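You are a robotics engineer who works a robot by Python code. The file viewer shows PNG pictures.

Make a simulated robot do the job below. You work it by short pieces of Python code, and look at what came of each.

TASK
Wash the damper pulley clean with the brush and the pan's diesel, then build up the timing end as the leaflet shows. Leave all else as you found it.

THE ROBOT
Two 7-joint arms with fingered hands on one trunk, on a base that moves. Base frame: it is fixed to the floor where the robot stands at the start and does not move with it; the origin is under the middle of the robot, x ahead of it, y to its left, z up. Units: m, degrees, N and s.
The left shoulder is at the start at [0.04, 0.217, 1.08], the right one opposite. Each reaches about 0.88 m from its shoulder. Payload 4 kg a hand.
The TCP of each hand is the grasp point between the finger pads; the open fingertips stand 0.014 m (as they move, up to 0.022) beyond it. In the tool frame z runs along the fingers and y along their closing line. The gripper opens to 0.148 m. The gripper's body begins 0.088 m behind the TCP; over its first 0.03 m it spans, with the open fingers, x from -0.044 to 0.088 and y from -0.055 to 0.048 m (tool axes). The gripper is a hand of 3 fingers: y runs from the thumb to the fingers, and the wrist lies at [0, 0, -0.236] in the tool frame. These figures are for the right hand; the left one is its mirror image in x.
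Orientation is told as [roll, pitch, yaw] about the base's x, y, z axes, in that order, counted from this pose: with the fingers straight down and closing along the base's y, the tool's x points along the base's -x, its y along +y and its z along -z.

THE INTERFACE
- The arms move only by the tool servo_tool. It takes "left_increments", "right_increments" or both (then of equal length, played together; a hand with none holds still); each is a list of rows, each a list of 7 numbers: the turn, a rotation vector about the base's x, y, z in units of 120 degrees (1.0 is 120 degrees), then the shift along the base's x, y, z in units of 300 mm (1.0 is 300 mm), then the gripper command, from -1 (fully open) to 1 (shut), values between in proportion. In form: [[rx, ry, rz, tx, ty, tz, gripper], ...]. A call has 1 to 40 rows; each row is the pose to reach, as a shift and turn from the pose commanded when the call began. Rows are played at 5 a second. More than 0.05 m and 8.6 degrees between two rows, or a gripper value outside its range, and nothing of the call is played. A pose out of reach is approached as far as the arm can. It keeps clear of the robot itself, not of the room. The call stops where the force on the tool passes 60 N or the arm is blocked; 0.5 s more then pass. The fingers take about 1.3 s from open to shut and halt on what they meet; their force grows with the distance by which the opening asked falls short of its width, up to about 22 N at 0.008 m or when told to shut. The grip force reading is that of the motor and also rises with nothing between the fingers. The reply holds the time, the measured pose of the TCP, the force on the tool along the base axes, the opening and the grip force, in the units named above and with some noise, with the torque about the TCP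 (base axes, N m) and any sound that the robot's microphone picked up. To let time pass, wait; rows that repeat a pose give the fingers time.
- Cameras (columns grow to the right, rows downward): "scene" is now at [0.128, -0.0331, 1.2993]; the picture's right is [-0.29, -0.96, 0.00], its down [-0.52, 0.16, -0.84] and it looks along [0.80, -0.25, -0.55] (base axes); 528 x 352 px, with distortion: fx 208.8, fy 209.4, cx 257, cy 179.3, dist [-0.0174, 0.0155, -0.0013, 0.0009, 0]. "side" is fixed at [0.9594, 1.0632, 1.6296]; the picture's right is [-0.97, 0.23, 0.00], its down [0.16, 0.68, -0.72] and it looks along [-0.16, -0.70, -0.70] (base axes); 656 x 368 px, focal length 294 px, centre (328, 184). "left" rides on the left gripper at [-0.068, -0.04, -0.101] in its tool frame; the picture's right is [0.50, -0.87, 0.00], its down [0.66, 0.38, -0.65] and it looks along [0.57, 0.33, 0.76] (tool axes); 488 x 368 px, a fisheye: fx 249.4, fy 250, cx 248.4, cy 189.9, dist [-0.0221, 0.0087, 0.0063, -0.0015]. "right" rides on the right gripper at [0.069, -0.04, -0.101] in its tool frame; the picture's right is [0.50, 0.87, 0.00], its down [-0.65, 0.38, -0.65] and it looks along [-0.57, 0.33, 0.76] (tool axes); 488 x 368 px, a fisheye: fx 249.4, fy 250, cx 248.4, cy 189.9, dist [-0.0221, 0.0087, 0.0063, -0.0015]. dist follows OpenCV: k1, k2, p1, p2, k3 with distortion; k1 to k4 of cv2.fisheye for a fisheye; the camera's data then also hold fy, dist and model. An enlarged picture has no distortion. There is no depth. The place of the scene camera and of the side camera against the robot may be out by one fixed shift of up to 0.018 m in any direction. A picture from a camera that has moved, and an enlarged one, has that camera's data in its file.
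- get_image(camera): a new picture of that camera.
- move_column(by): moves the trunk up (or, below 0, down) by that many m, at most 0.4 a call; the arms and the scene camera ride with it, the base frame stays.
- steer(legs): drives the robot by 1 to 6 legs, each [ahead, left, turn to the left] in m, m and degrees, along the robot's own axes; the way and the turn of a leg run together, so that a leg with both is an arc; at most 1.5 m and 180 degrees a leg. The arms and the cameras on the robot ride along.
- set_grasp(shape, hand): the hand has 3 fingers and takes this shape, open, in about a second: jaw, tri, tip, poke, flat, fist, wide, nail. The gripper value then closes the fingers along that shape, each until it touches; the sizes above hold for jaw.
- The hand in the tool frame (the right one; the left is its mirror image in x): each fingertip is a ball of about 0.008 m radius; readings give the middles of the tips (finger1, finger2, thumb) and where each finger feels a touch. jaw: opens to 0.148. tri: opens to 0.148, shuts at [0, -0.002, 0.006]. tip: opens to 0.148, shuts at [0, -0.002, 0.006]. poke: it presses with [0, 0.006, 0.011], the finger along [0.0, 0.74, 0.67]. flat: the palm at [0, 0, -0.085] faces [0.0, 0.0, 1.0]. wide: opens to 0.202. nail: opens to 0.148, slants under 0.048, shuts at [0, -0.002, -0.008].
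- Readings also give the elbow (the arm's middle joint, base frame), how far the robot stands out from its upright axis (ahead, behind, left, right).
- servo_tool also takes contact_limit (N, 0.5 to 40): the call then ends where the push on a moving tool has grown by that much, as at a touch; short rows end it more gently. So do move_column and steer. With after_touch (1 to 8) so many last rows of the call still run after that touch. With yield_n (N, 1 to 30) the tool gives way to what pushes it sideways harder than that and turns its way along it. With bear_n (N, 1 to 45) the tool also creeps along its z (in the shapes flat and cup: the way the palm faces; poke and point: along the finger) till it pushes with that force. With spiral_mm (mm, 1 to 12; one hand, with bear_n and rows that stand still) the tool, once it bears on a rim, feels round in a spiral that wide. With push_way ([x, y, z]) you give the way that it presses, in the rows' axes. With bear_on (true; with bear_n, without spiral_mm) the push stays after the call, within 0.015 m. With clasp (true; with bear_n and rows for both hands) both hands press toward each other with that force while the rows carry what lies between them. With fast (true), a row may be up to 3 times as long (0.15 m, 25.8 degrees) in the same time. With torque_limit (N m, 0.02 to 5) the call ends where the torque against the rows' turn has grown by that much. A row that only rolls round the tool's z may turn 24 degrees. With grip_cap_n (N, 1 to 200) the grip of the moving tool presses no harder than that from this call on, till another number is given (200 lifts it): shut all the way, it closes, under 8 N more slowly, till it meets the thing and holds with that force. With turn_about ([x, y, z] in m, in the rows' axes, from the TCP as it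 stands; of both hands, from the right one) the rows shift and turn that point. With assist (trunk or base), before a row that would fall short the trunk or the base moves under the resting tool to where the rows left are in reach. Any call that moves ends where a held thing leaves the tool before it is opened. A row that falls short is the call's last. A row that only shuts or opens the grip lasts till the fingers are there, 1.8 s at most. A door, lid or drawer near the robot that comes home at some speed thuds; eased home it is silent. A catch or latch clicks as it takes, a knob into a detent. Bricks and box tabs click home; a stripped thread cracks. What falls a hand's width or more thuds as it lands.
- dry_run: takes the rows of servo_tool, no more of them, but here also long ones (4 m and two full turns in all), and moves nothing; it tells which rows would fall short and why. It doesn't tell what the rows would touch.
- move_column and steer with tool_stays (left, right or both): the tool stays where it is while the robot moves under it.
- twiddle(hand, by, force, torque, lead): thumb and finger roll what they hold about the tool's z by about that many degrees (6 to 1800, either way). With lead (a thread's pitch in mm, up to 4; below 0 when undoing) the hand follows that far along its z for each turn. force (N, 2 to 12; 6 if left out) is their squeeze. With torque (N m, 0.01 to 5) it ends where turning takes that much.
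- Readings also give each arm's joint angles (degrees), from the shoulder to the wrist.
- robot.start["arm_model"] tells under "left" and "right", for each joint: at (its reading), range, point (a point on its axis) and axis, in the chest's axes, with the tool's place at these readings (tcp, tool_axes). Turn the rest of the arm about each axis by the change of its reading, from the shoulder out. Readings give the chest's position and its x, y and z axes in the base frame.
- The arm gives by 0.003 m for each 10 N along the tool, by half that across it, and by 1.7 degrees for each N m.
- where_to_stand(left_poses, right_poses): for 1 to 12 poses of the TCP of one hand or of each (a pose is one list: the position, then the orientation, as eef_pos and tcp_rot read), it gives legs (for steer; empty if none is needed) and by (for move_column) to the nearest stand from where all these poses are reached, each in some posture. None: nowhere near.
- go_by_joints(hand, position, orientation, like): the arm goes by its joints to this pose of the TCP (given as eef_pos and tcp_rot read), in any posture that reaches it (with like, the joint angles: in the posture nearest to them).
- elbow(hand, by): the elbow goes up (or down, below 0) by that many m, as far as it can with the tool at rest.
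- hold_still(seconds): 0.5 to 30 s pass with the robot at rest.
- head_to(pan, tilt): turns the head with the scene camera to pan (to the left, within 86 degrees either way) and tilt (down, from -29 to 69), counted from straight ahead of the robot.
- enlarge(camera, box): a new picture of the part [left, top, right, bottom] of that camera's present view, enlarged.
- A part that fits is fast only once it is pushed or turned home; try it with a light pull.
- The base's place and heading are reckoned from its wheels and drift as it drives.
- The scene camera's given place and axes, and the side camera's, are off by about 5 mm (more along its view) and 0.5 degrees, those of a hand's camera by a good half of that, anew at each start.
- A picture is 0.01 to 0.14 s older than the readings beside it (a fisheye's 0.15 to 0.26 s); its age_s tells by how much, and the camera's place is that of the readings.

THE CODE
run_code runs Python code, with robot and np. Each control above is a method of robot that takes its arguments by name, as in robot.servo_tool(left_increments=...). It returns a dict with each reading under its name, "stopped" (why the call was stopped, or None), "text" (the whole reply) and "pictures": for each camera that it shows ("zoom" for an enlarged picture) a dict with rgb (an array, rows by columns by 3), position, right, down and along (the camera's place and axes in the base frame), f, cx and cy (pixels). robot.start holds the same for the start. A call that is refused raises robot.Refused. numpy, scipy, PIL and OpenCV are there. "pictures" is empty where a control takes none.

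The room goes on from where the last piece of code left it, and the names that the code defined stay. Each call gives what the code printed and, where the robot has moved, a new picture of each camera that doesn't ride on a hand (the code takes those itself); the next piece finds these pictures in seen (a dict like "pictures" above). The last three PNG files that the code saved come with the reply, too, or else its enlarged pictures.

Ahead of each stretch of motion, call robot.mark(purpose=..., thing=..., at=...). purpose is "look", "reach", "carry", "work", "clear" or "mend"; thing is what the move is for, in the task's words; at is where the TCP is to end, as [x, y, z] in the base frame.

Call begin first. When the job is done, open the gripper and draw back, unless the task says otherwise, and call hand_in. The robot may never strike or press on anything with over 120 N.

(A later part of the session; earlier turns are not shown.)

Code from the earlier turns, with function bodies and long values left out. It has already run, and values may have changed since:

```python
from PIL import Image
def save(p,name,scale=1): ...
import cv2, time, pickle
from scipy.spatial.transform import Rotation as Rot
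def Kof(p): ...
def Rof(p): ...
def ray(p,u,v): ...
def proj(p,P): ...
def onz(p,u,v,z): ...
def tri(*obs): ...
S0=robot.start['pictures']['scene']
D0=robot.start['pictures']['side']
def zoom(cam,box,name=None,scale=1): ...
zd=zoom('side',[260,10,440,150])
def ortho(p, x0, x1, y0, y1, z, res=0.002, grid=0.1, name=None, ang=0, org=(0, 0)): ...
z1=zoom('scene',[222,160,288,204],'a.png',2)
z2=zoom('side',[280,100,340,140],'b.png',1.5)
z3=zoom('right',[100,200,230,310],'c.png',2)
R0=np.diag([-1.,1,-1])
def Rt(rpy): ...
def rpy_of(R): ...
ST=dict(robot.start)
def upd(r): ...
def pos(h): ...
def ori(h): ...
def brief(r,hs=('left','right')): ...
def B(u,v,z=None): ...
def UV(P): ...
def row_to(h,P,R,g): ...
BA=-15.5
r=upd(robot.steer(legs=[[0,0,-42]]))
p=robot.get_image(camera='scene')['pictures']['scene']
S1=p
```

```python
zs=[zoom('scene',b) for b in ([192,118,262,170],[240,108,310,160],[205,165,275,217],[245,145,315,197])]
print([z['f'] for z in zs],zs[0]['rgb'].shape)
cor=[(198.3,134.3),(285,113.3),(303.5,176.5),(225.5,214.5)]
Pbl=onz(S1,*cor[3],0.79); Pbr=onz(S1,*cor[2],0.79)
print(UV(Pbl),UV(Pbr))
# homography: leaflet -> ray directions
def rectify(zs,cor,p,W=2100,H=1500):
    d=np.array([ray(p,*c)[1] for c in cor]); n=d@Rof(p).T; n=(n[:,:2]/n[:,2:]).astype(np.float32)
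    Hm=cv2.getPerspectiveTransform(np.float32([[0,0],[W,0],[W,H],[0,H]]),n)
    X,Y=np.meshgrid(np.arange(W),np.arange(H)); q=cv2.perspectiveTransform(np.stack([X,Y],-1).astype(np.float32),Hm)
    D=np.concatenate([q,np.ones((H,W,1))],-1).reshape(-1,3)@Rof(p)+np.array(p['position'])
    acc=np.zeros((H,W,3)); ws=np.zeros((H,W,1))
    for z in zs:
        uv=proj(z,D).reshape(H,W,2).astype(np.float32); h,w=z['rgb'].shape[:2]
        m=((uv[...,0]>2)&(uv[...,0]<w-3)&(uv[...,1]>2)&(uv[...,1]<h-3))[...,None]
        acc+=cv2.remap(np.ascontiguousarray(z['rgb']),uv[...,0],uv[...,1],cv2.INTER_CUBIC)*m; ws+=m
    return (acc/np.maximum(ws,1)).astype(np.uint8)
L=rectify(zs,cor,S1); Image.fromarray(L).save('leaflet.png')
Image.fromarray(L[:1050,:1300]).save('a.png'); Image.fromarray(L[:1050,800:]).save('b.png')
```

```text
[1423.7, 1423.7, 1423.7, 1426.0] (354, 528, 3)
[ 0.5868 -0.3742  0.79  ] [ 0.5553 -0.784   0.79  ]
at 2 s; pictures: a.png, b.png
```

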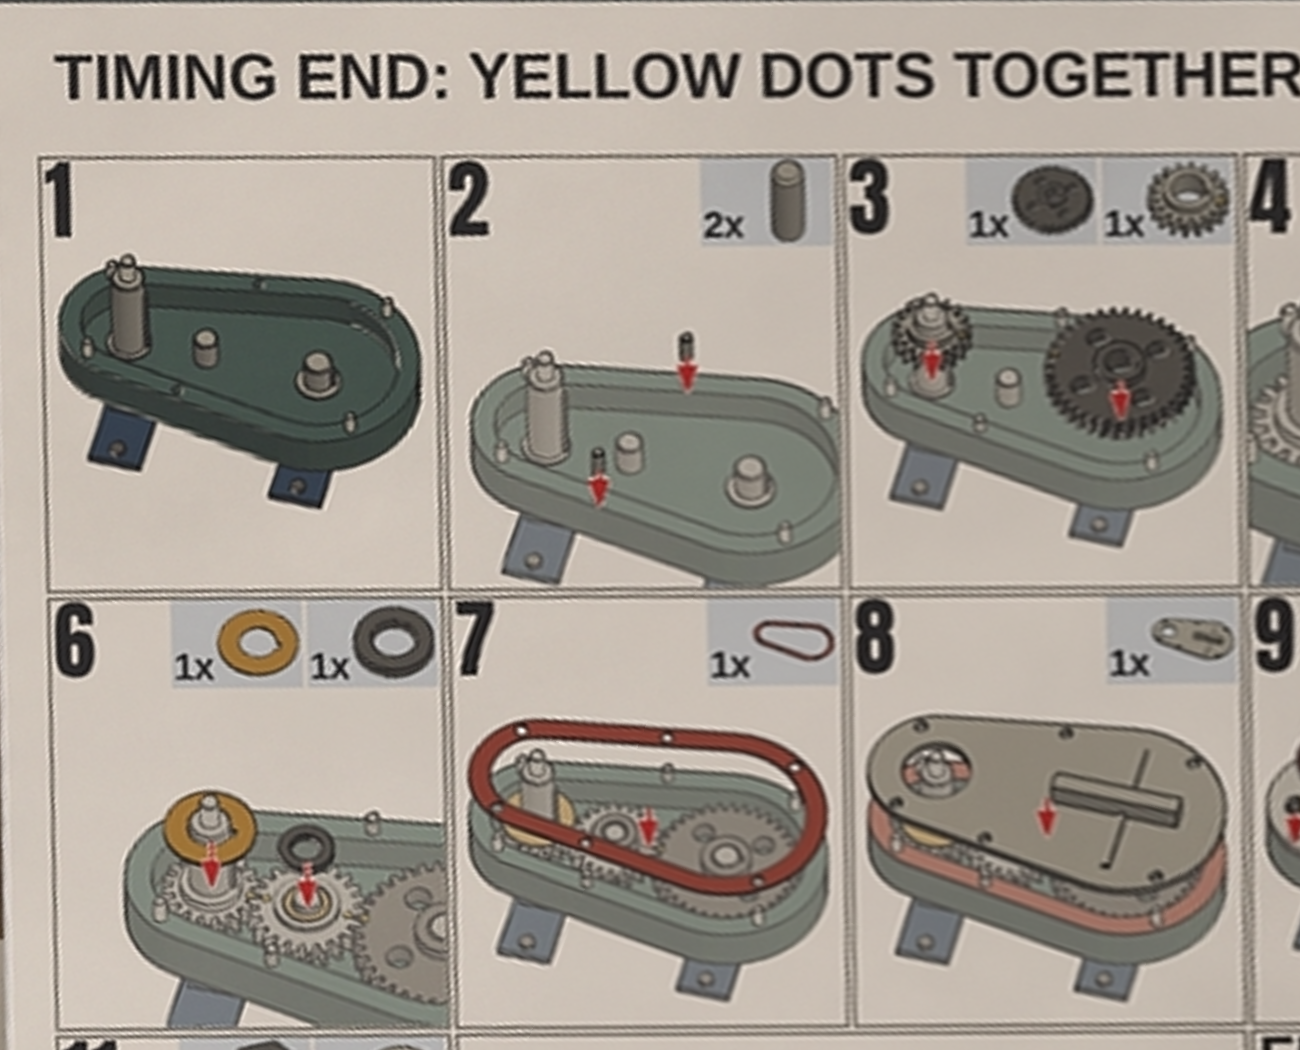

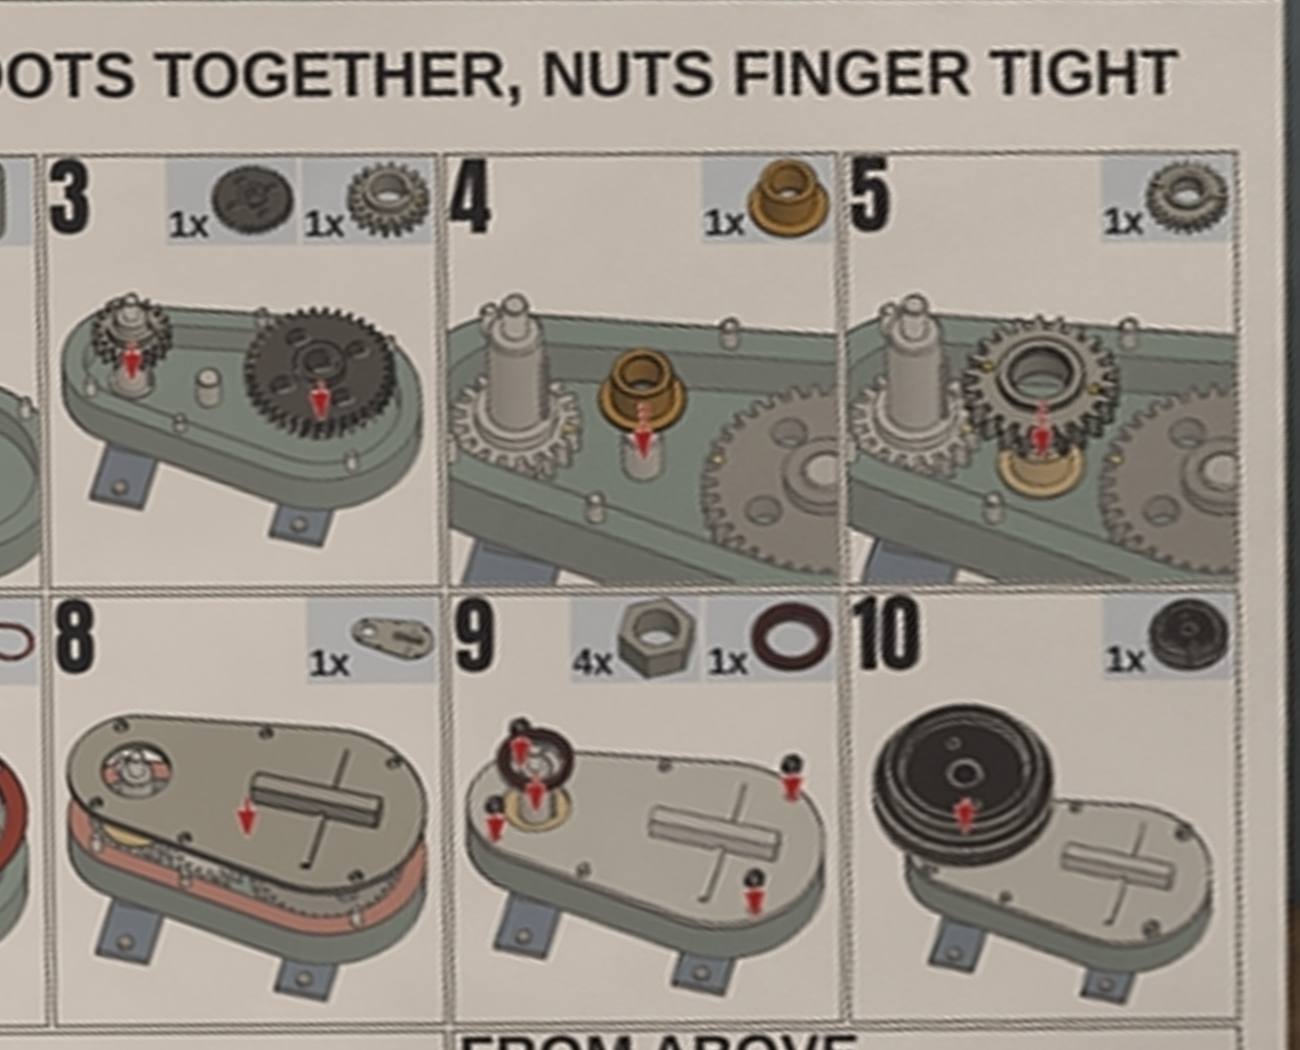

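```python
Image.fromarray(L[1000:,:]).save('a.png')
z=zoom('scene',[280,175,370,250],'b.png',2)
z=zoom('side',[280,45,350,100],'c.png',1.7)
```

```text
at 2 s; pictures: b.png, c.png
```

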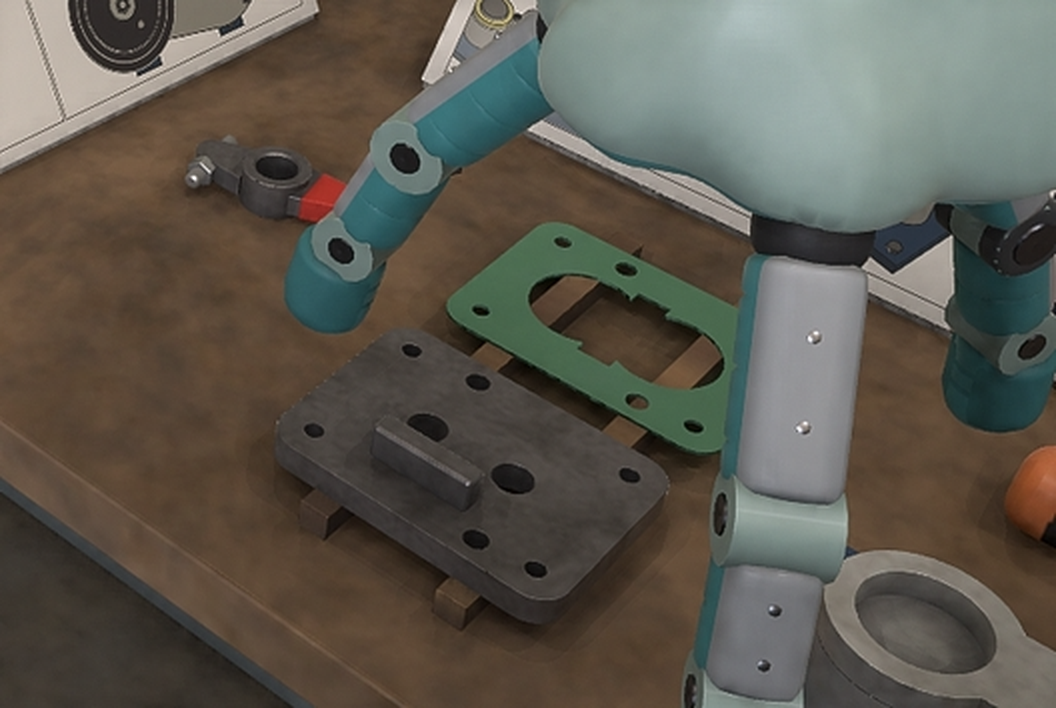

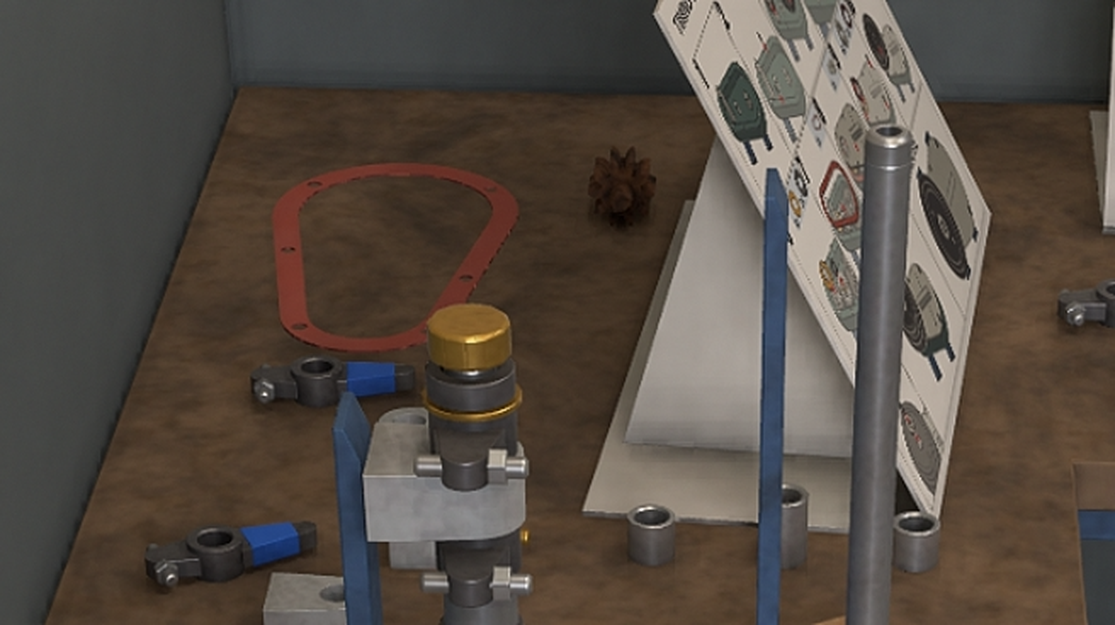

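View /workdir/runs/start0/a.png

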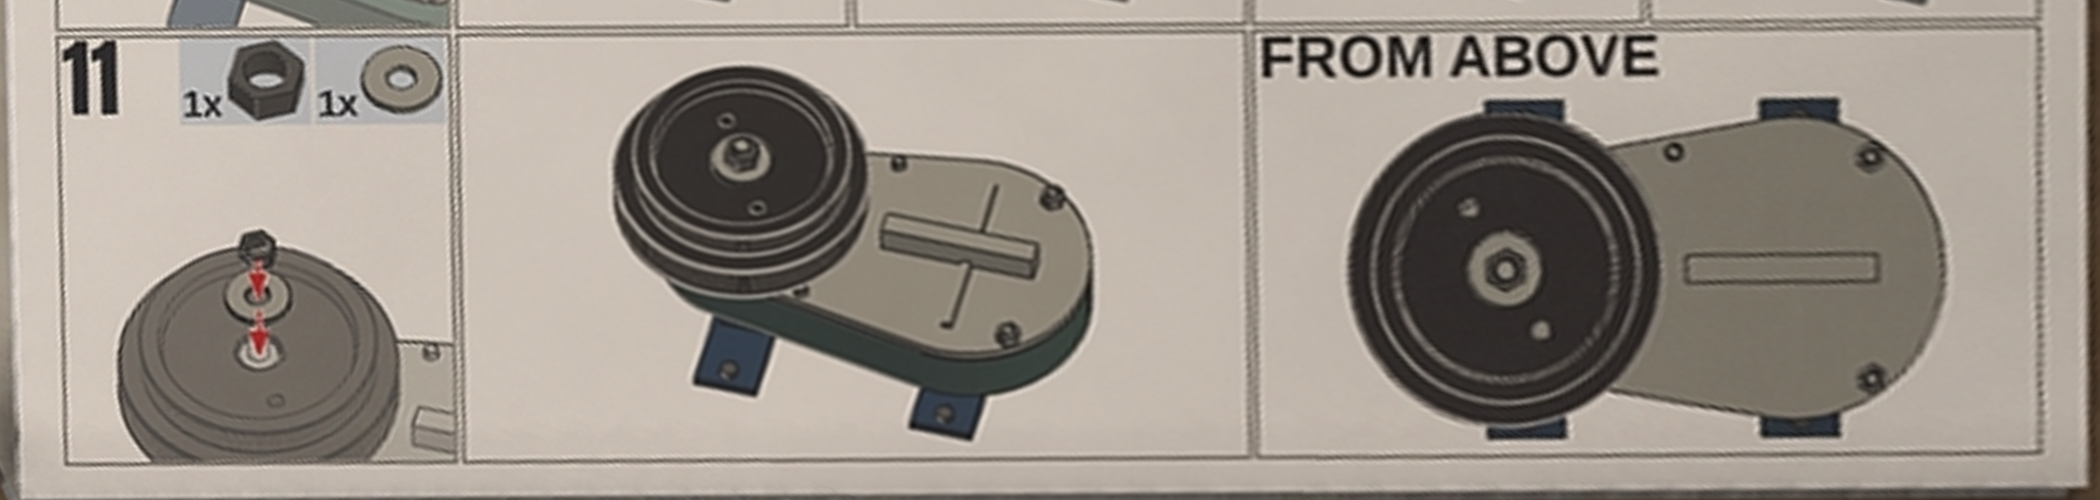

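```python
z=zoom('side',[352,55,412,95],'a.png',1.7)
for c in ['left','right']:
    r=robot.get_image(camera=c); save(r['pictures'][c],c+'.png',2)
```

```text
at 2 s; pictures: a.png, left.png, right.png
```

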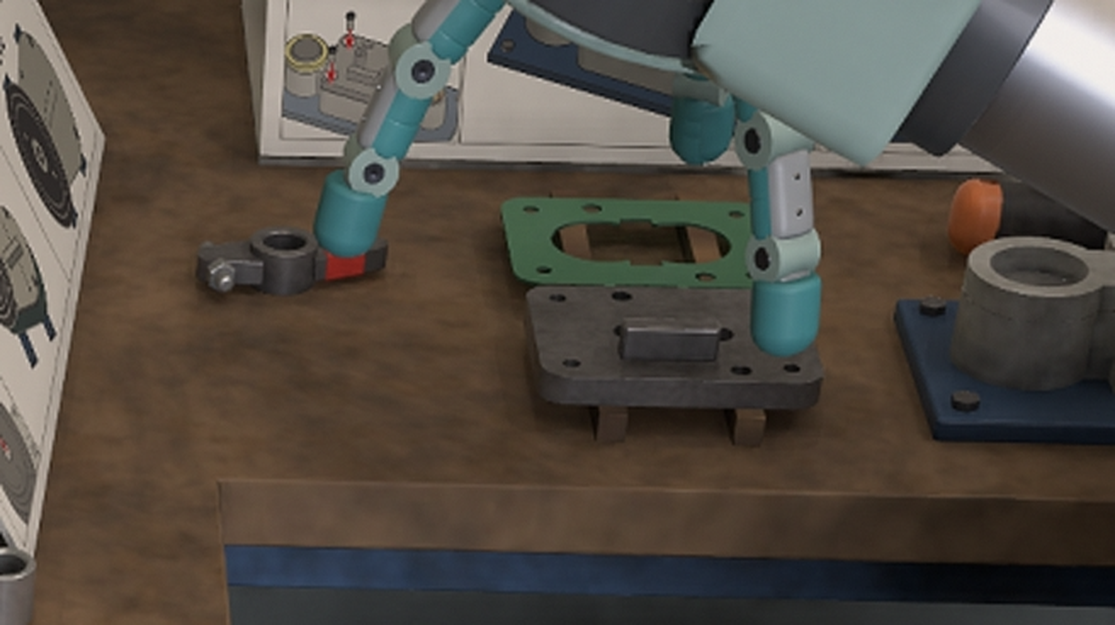

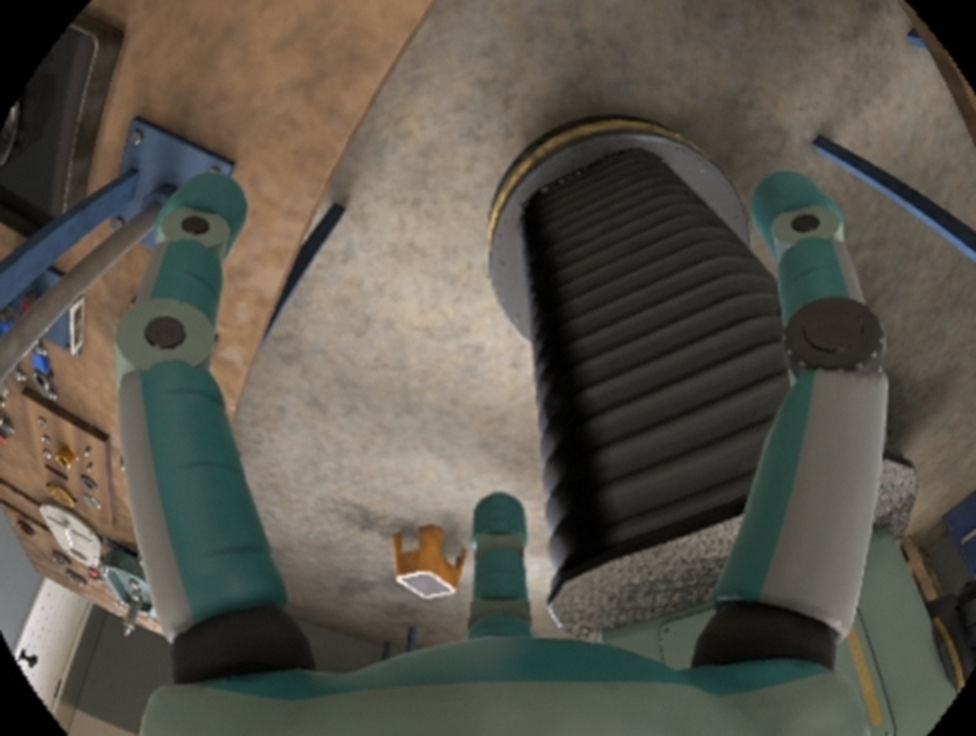

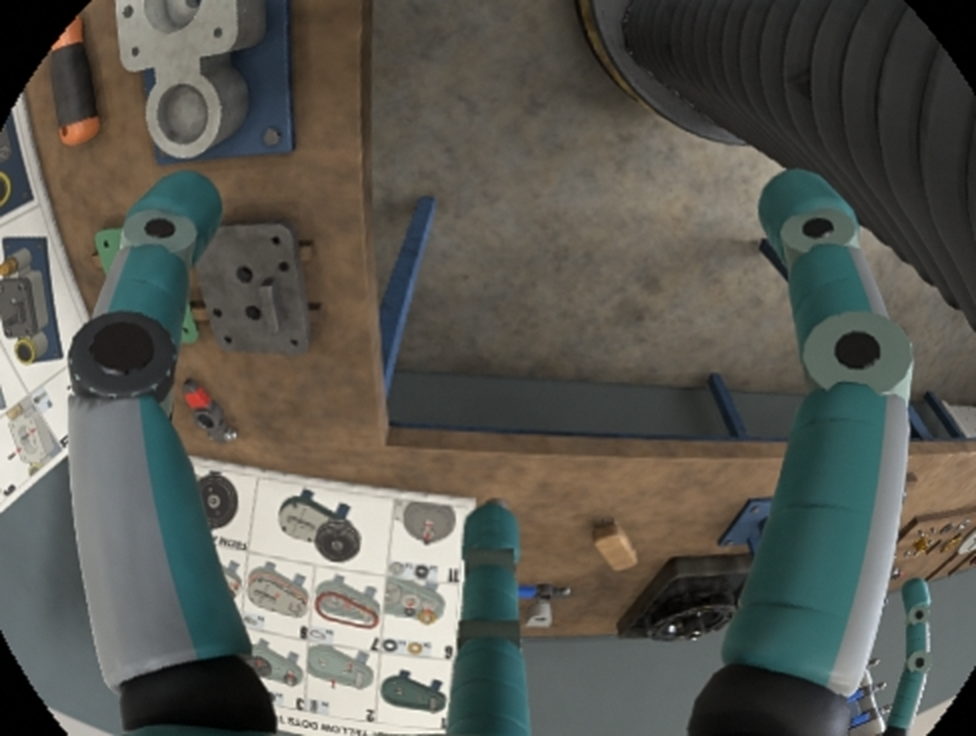

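```python
Image.fromarray(zd['rgb'][130:180,340:420]).resize((800,500),Image.BICUBIC).save('a.png')
z=zoom('scene',[40,185,135,260],'b.png',2)
zl=zoom('right',[110,240,200,310]); Image.fromarray(zl['rgb'][::-1,::-1]).resize((976,976),Image.LANCZOS).save('c.png')
print(UV(onz(zd,566/1.5,228/1.5,0.785)))
```

```text
[ 0.4424 -0.7408  0.785 ]
at 2 s; pictures: a.png, b.png, c.png
```

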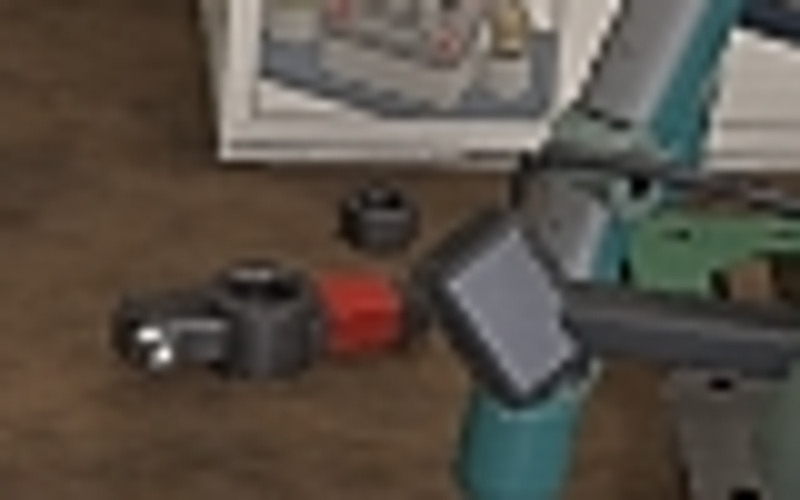

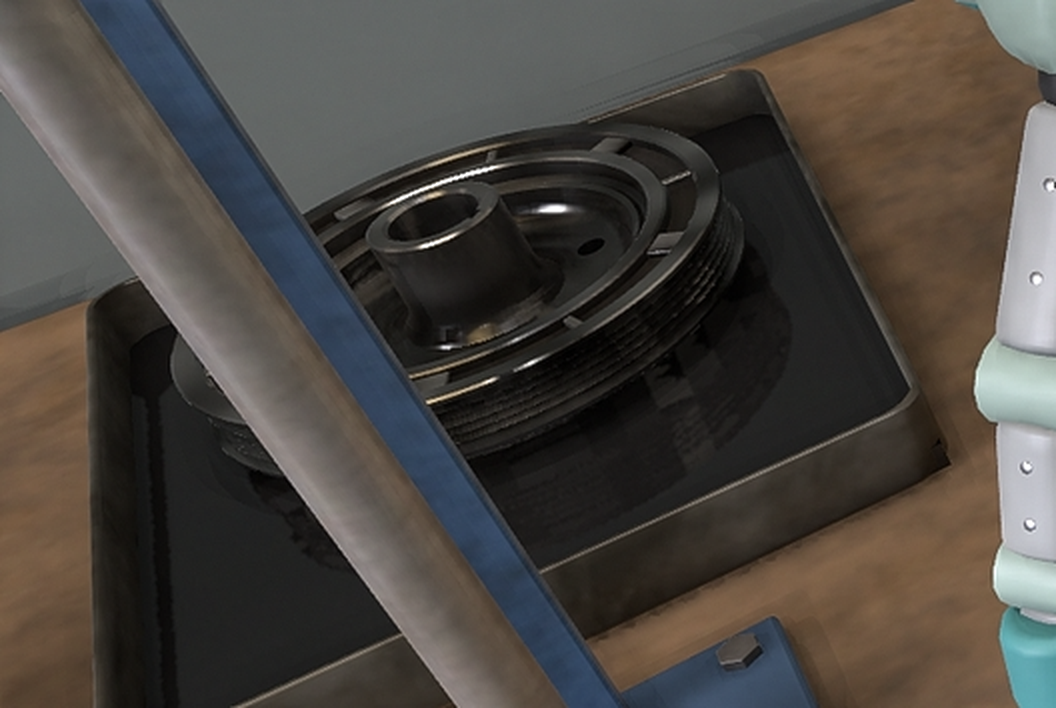

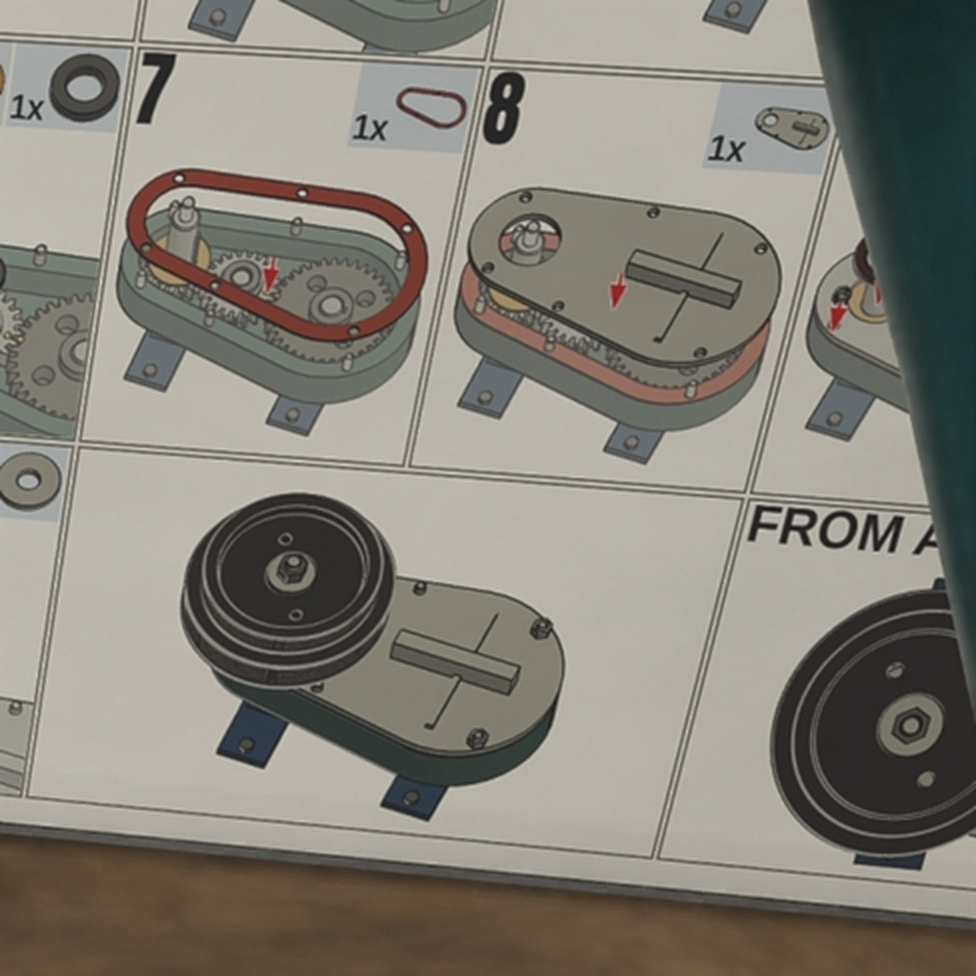

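```python
def zr(cam,box,name,s=976):
    zl=zoom(cam,box); Image.fromarray(zl['rgb'][::-1,::-1]).resize((s,int(s*zl['rgb'].shape[0]/zl['rgb'].shape[1])),Image.LANCZOS).save(name); return zl
zr('right',[180,270,240,330],'a.png'); zr('right',[115,310,185,365],'b.png')
z=zoom('scene',[240,122,296,160],'c.png',2.4)
```

```text
at 2 s; pictures: a.png, b.png, c.png
```

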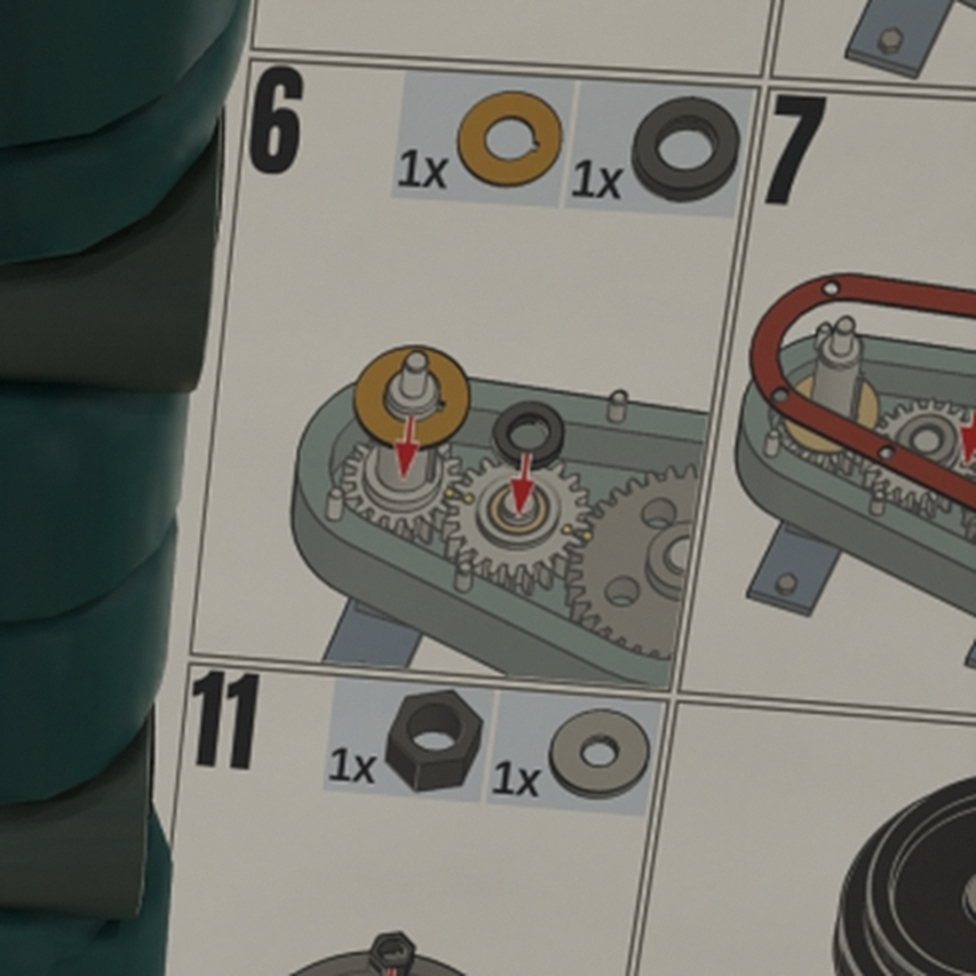

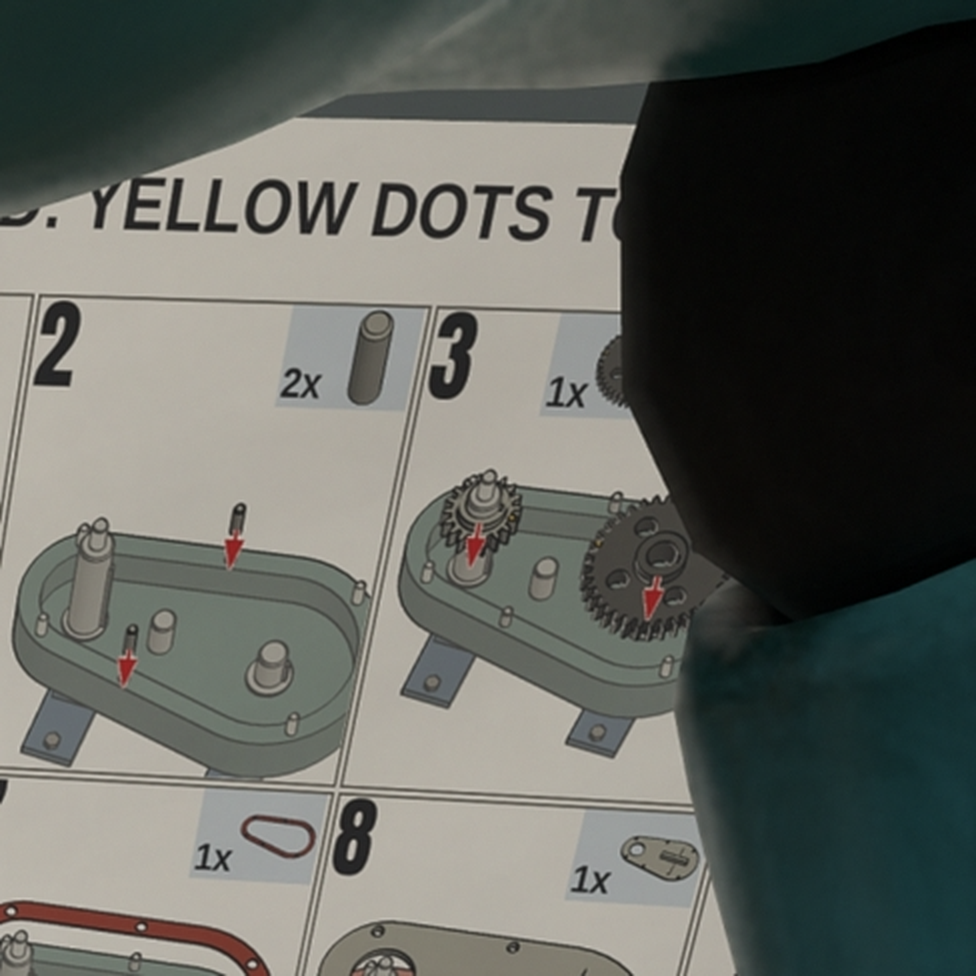

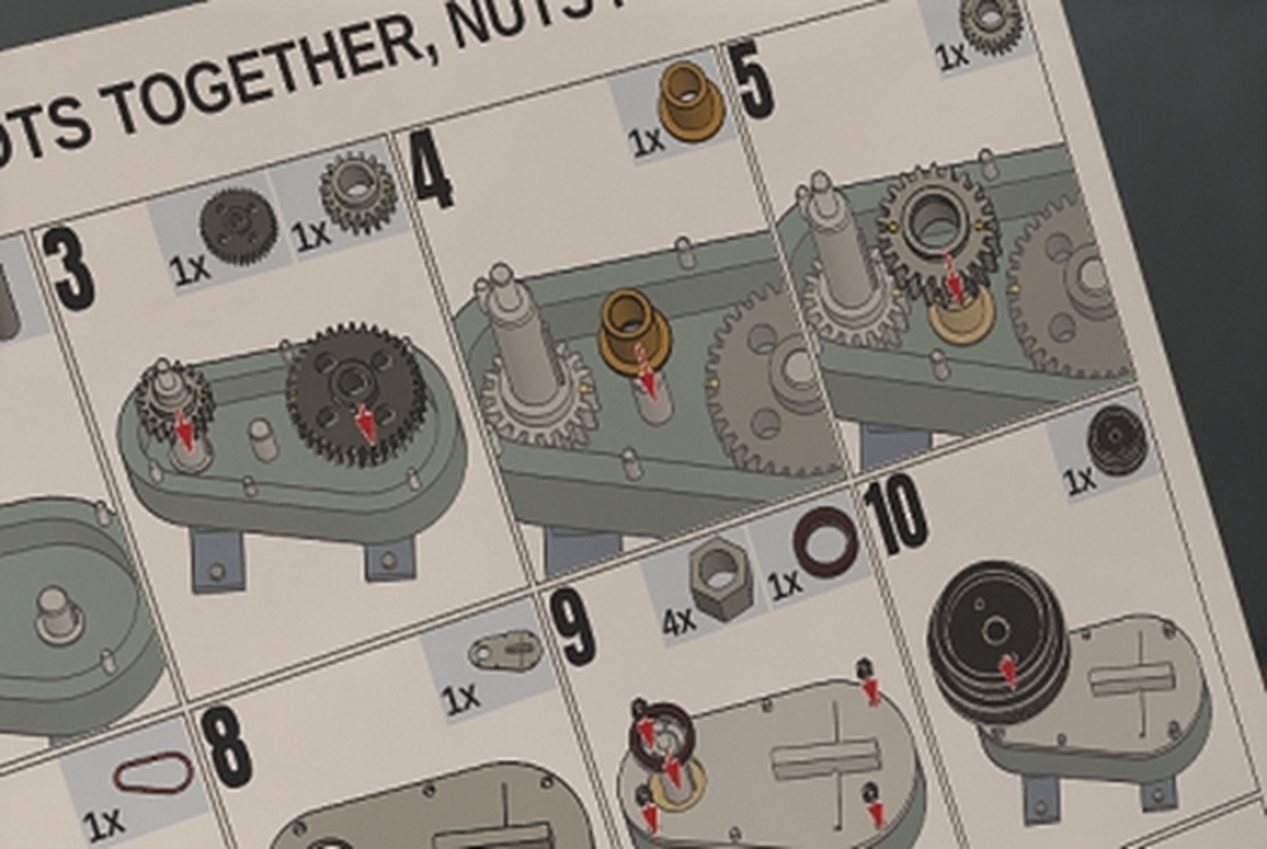

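```python
z4=zoom('scene',[40,185,135,260])
print('hub',tri((z2,205/1.5,196/1.5),(z3,483/2,634/2),(z4,435/2,216/2)))
print('hub side+scene',tri((z2,205/1.5,196/1.5),(z4,435/2,216/2)), 'side+right',tri((z2,205/1.5,196/1.5),(z3,483/2,634/2)))
from scipy.optimize import least_squares
def fit_circle(obs,x0,fixz=None,fixr=None):
    # obs: list of (pic,[(u,v)..]); horizontal circle x,y,z,r
    def unpack(x):
        x=list(x); cx,cy=x[:2]; i=2
        if fixz is None: z=x[i]; i+=1
        else: z=fixz
        r=x[i] if fixr is None else fixr
        return cx,cy,z,r
    def res(x):
        cx,cy,z,r=unpack(x); o=[]
        for p,pts in obs:
            for u,v in pts:
                q=onz(p,u,v,z); o.append(np.hypot(q[0]-cx,q[1]-cy)-r)
        return np.array(o)
    xi=list(x0[:2])+([x0[2]] if fixz is None else [])+([x0[3]] if fixr is None else [])
    s=least_squares(res,xi); return np.array(unpack(s.x)),np.abs(s.fun).max()
sc=lambda L,s:[(a/s,b/s) for a,b in L]
c,e=fit_circle([(z1,sc([(234,275),(829,275),(560,430),(560,116),(300,165),(760,165),(300,372),(760,378)],2)),(z2,sc([(0,255),(427,240),(215,131),(210,361),(60,165),(60,328)],1.5))],[0.85,-0.25,0.83,0.07]); print(c,e,UV(c[:3]))
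c,e=fit_circle([(z3,sc([(278,548),(712,600),(470,467),(540,674),(340,482),(650,510),(350,626),(660,657)],2)),(z2,sc([(0,255),(427,240),(215,131),(210,361),(60,165),(60,328)],1.5))],[0.85,-0.25,0.83,0.07]); print(c,e,UV(c[:3]))
print('pan FR top',[UV(x) if i==0 else x for i,x in enumerate(tri((z1,980/2,690/2),(z2,676/1.5,152/1.5),(z3,513/2,233/2)))])
print('pan FL top',[UV(x) if i==0 else x for i,x in enumerate(tri((z1,76/2,690/2),(z2,632/1.5,462/1.5)))])
print('pan BR top',[UV(x) if i==0 else x for i,x in enumerate(tri((z1,895/2,142/2),(z2,25/1.5,125/1.5),(z3,152/2,520/2)))])
print('pan FR bottom',[UV(x) if i==0 else x for i,x in enumerate(tri((z4,950/2,463/2),(z3,540/2,152/2)))])
zbs=zoom('scene',[140,205,200,245],'a.png',2); zbd=zoom('side',[318,92,358,122],'b.png',1.5); zbr=zoom('right',[280,245,340,305],'c.png',2)
```

```text
hub (array([ 0.8533, -0.243 ,  0.8447]), [0.0058, 0.0077, 0.0074])
hub side+scene (array([ 0.853 , -0.2372,  0.8509]), [0.0037, 0.0037]) side+right (array([ 0.8515, -0.2495,  0.8427]), [0.0046, 0.0046])
[ 0.849  -0.2487  0.8276  0.0795] 0.0067288384809307406 [ 0.8846 -0.0127  0.8276]
[ 0.8451 -0.2531  0.8225  0.0796] 0.01221232716182849 [ 0.882  -0.0181  0.8225]
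pan FR top [array([ 0.721 , -0.1104,  0.8094]), [0.0011, 0.003, 0.004]]
pan FL top [array([0.7272, 0.0965, 0.8108]), [0.0003, 0.0003]]
pan BR top [array([ 0.975 , -0.1186,  0.8068]), [0.0011, 0.0061, 0.0072]]
pan FR bottom [array([ 0.7479, -0.1017,  0.7532]), [0.0047, 0.0047]]
at 2 s; pictures: a.png, b.png, c.png
```

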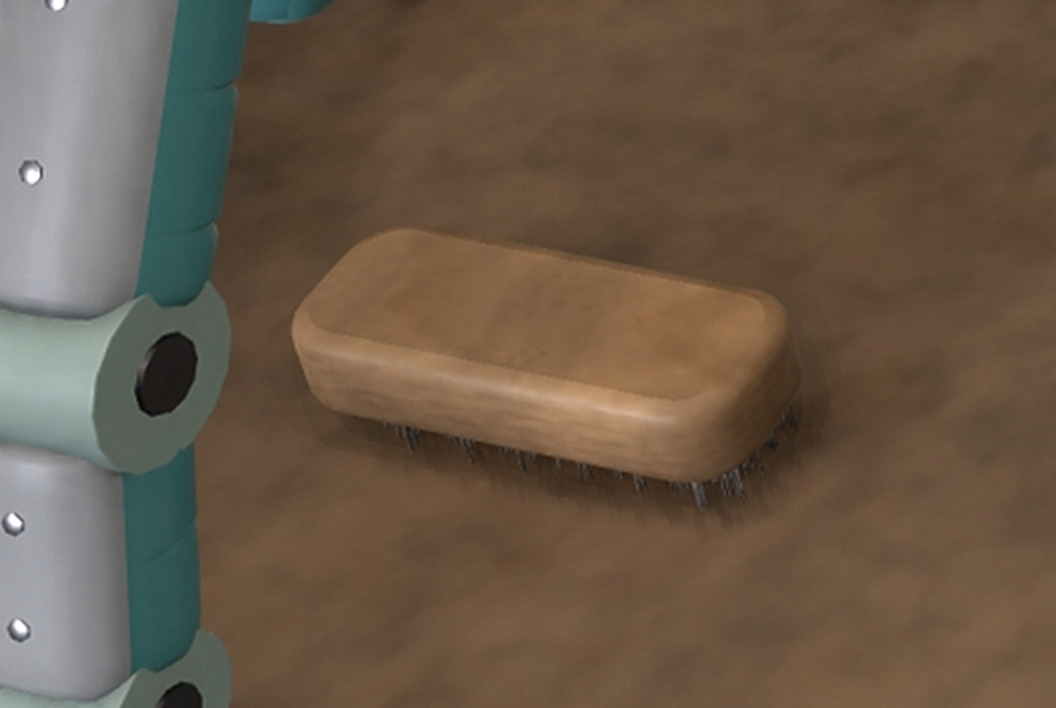

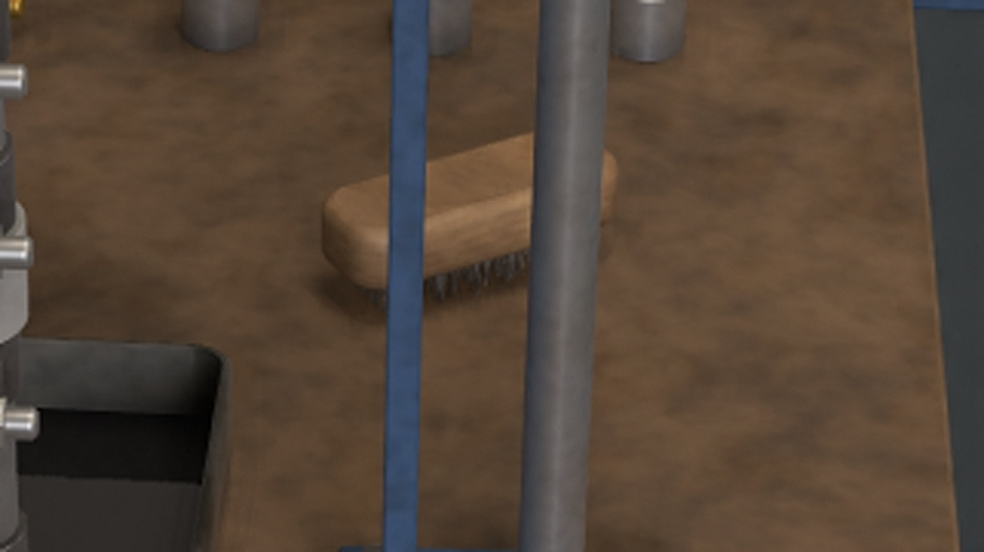

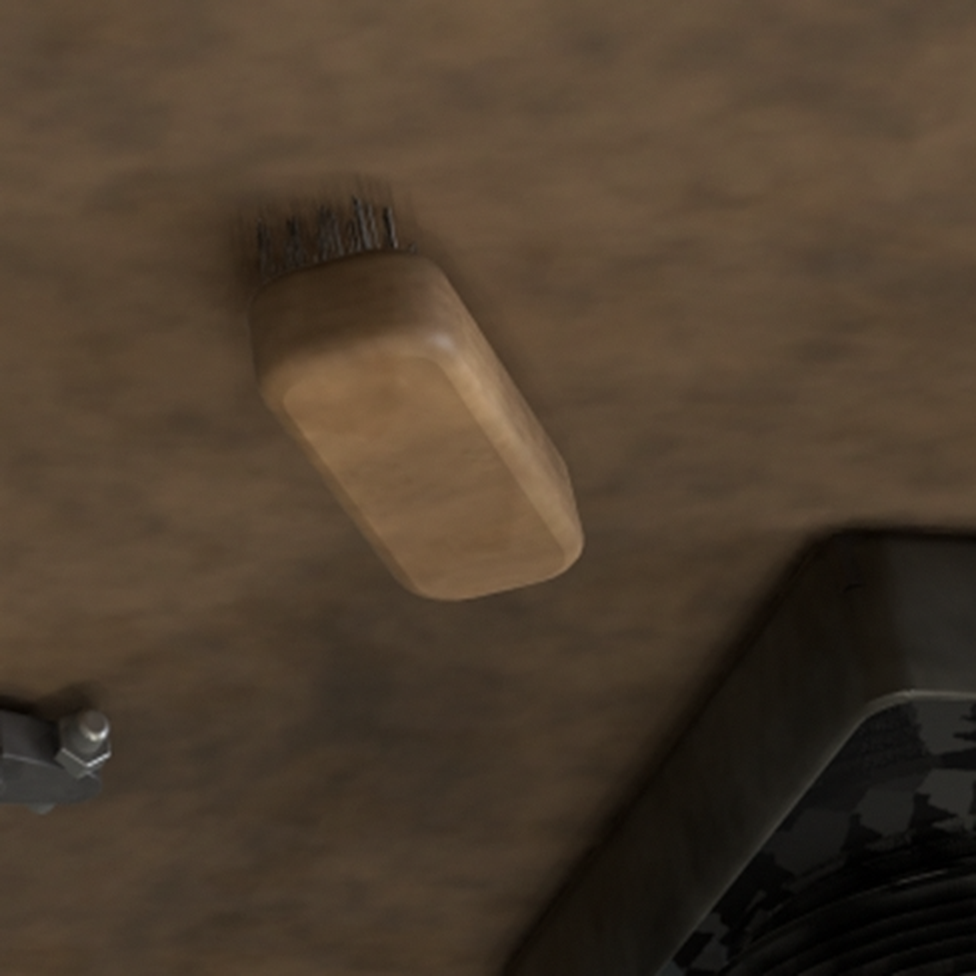

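```python
def gam(im,g=0.5): return (255*(im/255.)**g).astype(np.uint8)
Image.fromarray(gam(z2['rgb'][60:300,0:300])).resize((1200,960),Image.LANCZOS).save('a.png')
Image.fromarray(gam(z4['rgb'][40:260,60:400])).resize((1190,770),Image.LANCZOS).save('b.png')
for nm,a,b,c in [('near-left',(690,399),None,(440,362)),('near-right',(768,303),None,(285,400)),('far-left',(310,320),(365,232),(565,555)),('far-right',(410,232),None,(432,597))]:
    o=[(zbs,a[0]/2,a[1]/2),(zbr,c[0]/2,c[1]/2)]
    print(nm,tri(*o), onz(zbs,a[0]/2,a[1]/2,0.80), onz(zbr,c[0]/2,c[1]/2,0.80))
print(onz(zbd,365/1.5,228/1.5,0.80))
```

```text
near-left (array([ 0.5447, -0.3791,  0.7964]), [0.0035, 0.0035]) [ 0.5453 -0.3803  0.8   ] [ 0.5325 -0.3783  0.8   ]
near-right (array([ 0.5545, -0.4056,  0.7945]), [0.0029, 0.0029]) [ 0.5525 -0.4052  0.8   ] [ 0.5398 -0.4047  0.8   ]
far-left (array([ 0.6274, -0.3563,  0.7917]), [0.0037, 0.0037]) [ 0.6229 -0.3555  0.8   ] [ 0.6038 -0.3569  0.8   ]
far-right (array([ 0.6295, -0.3814,  0.7952]), [0.0024, 0.0024]) [ 0.6272 -0.3811  0.8   ] [ 0.6151 -0.3811  0.8   ]
[ 0.6053 -0.3792  0.8   ]
at 2 s; pictures: a.png, b.png
```

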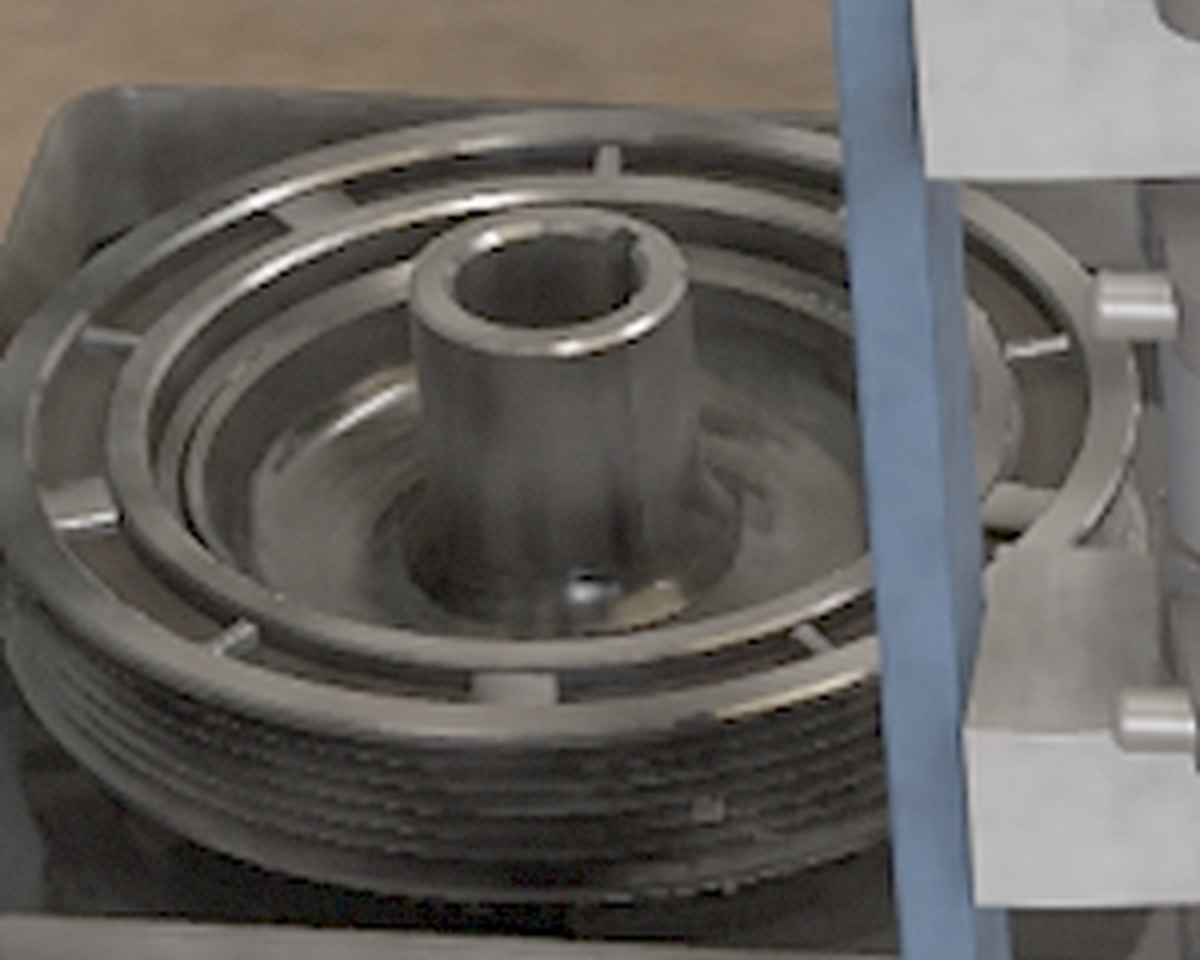

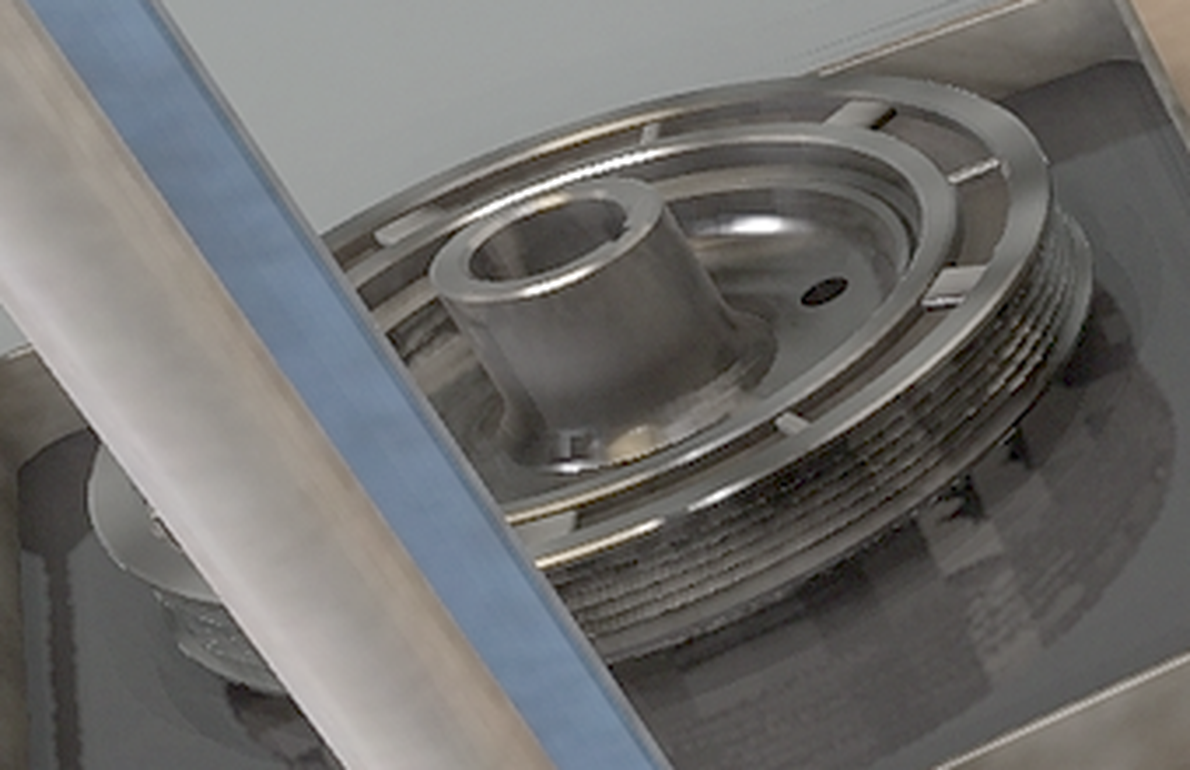

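```python
zk=zoom('side',[380,70,540,260],'a.png',2.2)
zs_=zoom('scene',[200,290,360,352],'b.png',2)
print('pattern top',UV(tri((S0,182,106),(zd,324/1.5,252/1.5))[0]))
print('leg corner',UV(onz(S1,259,305,0)), 'leg2', UV(onz(robot.start['pictures']['right'],692/2,466/2,0.72)),UV(onz(robot.start['pictures']['right'],602/2,246/2,0)))
print('leaflet TL',UV(tri((S1,198.3,134.3),(zd,388/1.5,146/1.5))[0]),'TR',UV(tri((S1,285,113.3),(zd,424/1.5,51/1.5))[0]))
print('inner corner',UV(tri((S1,259.5,213.5),(zd,535/1.5,298/1.5))[0]))
```

```text
pattern top [0.7621 0.2024 1.1493]
leg corner [ 0.5591 -0.5155  0.    ] leg2 [0.5141 0.2779 0.72  ] [0.5404 0.3213 0.    ]
leaflet TL [ 0.7336 -0.3908  1.0418] TR [ 0.6953 -0.7885  1.0481]
inner corner [ 0.5083 -0.4666  0.7888]
at 2 s; pictures: a.png, b.png
```

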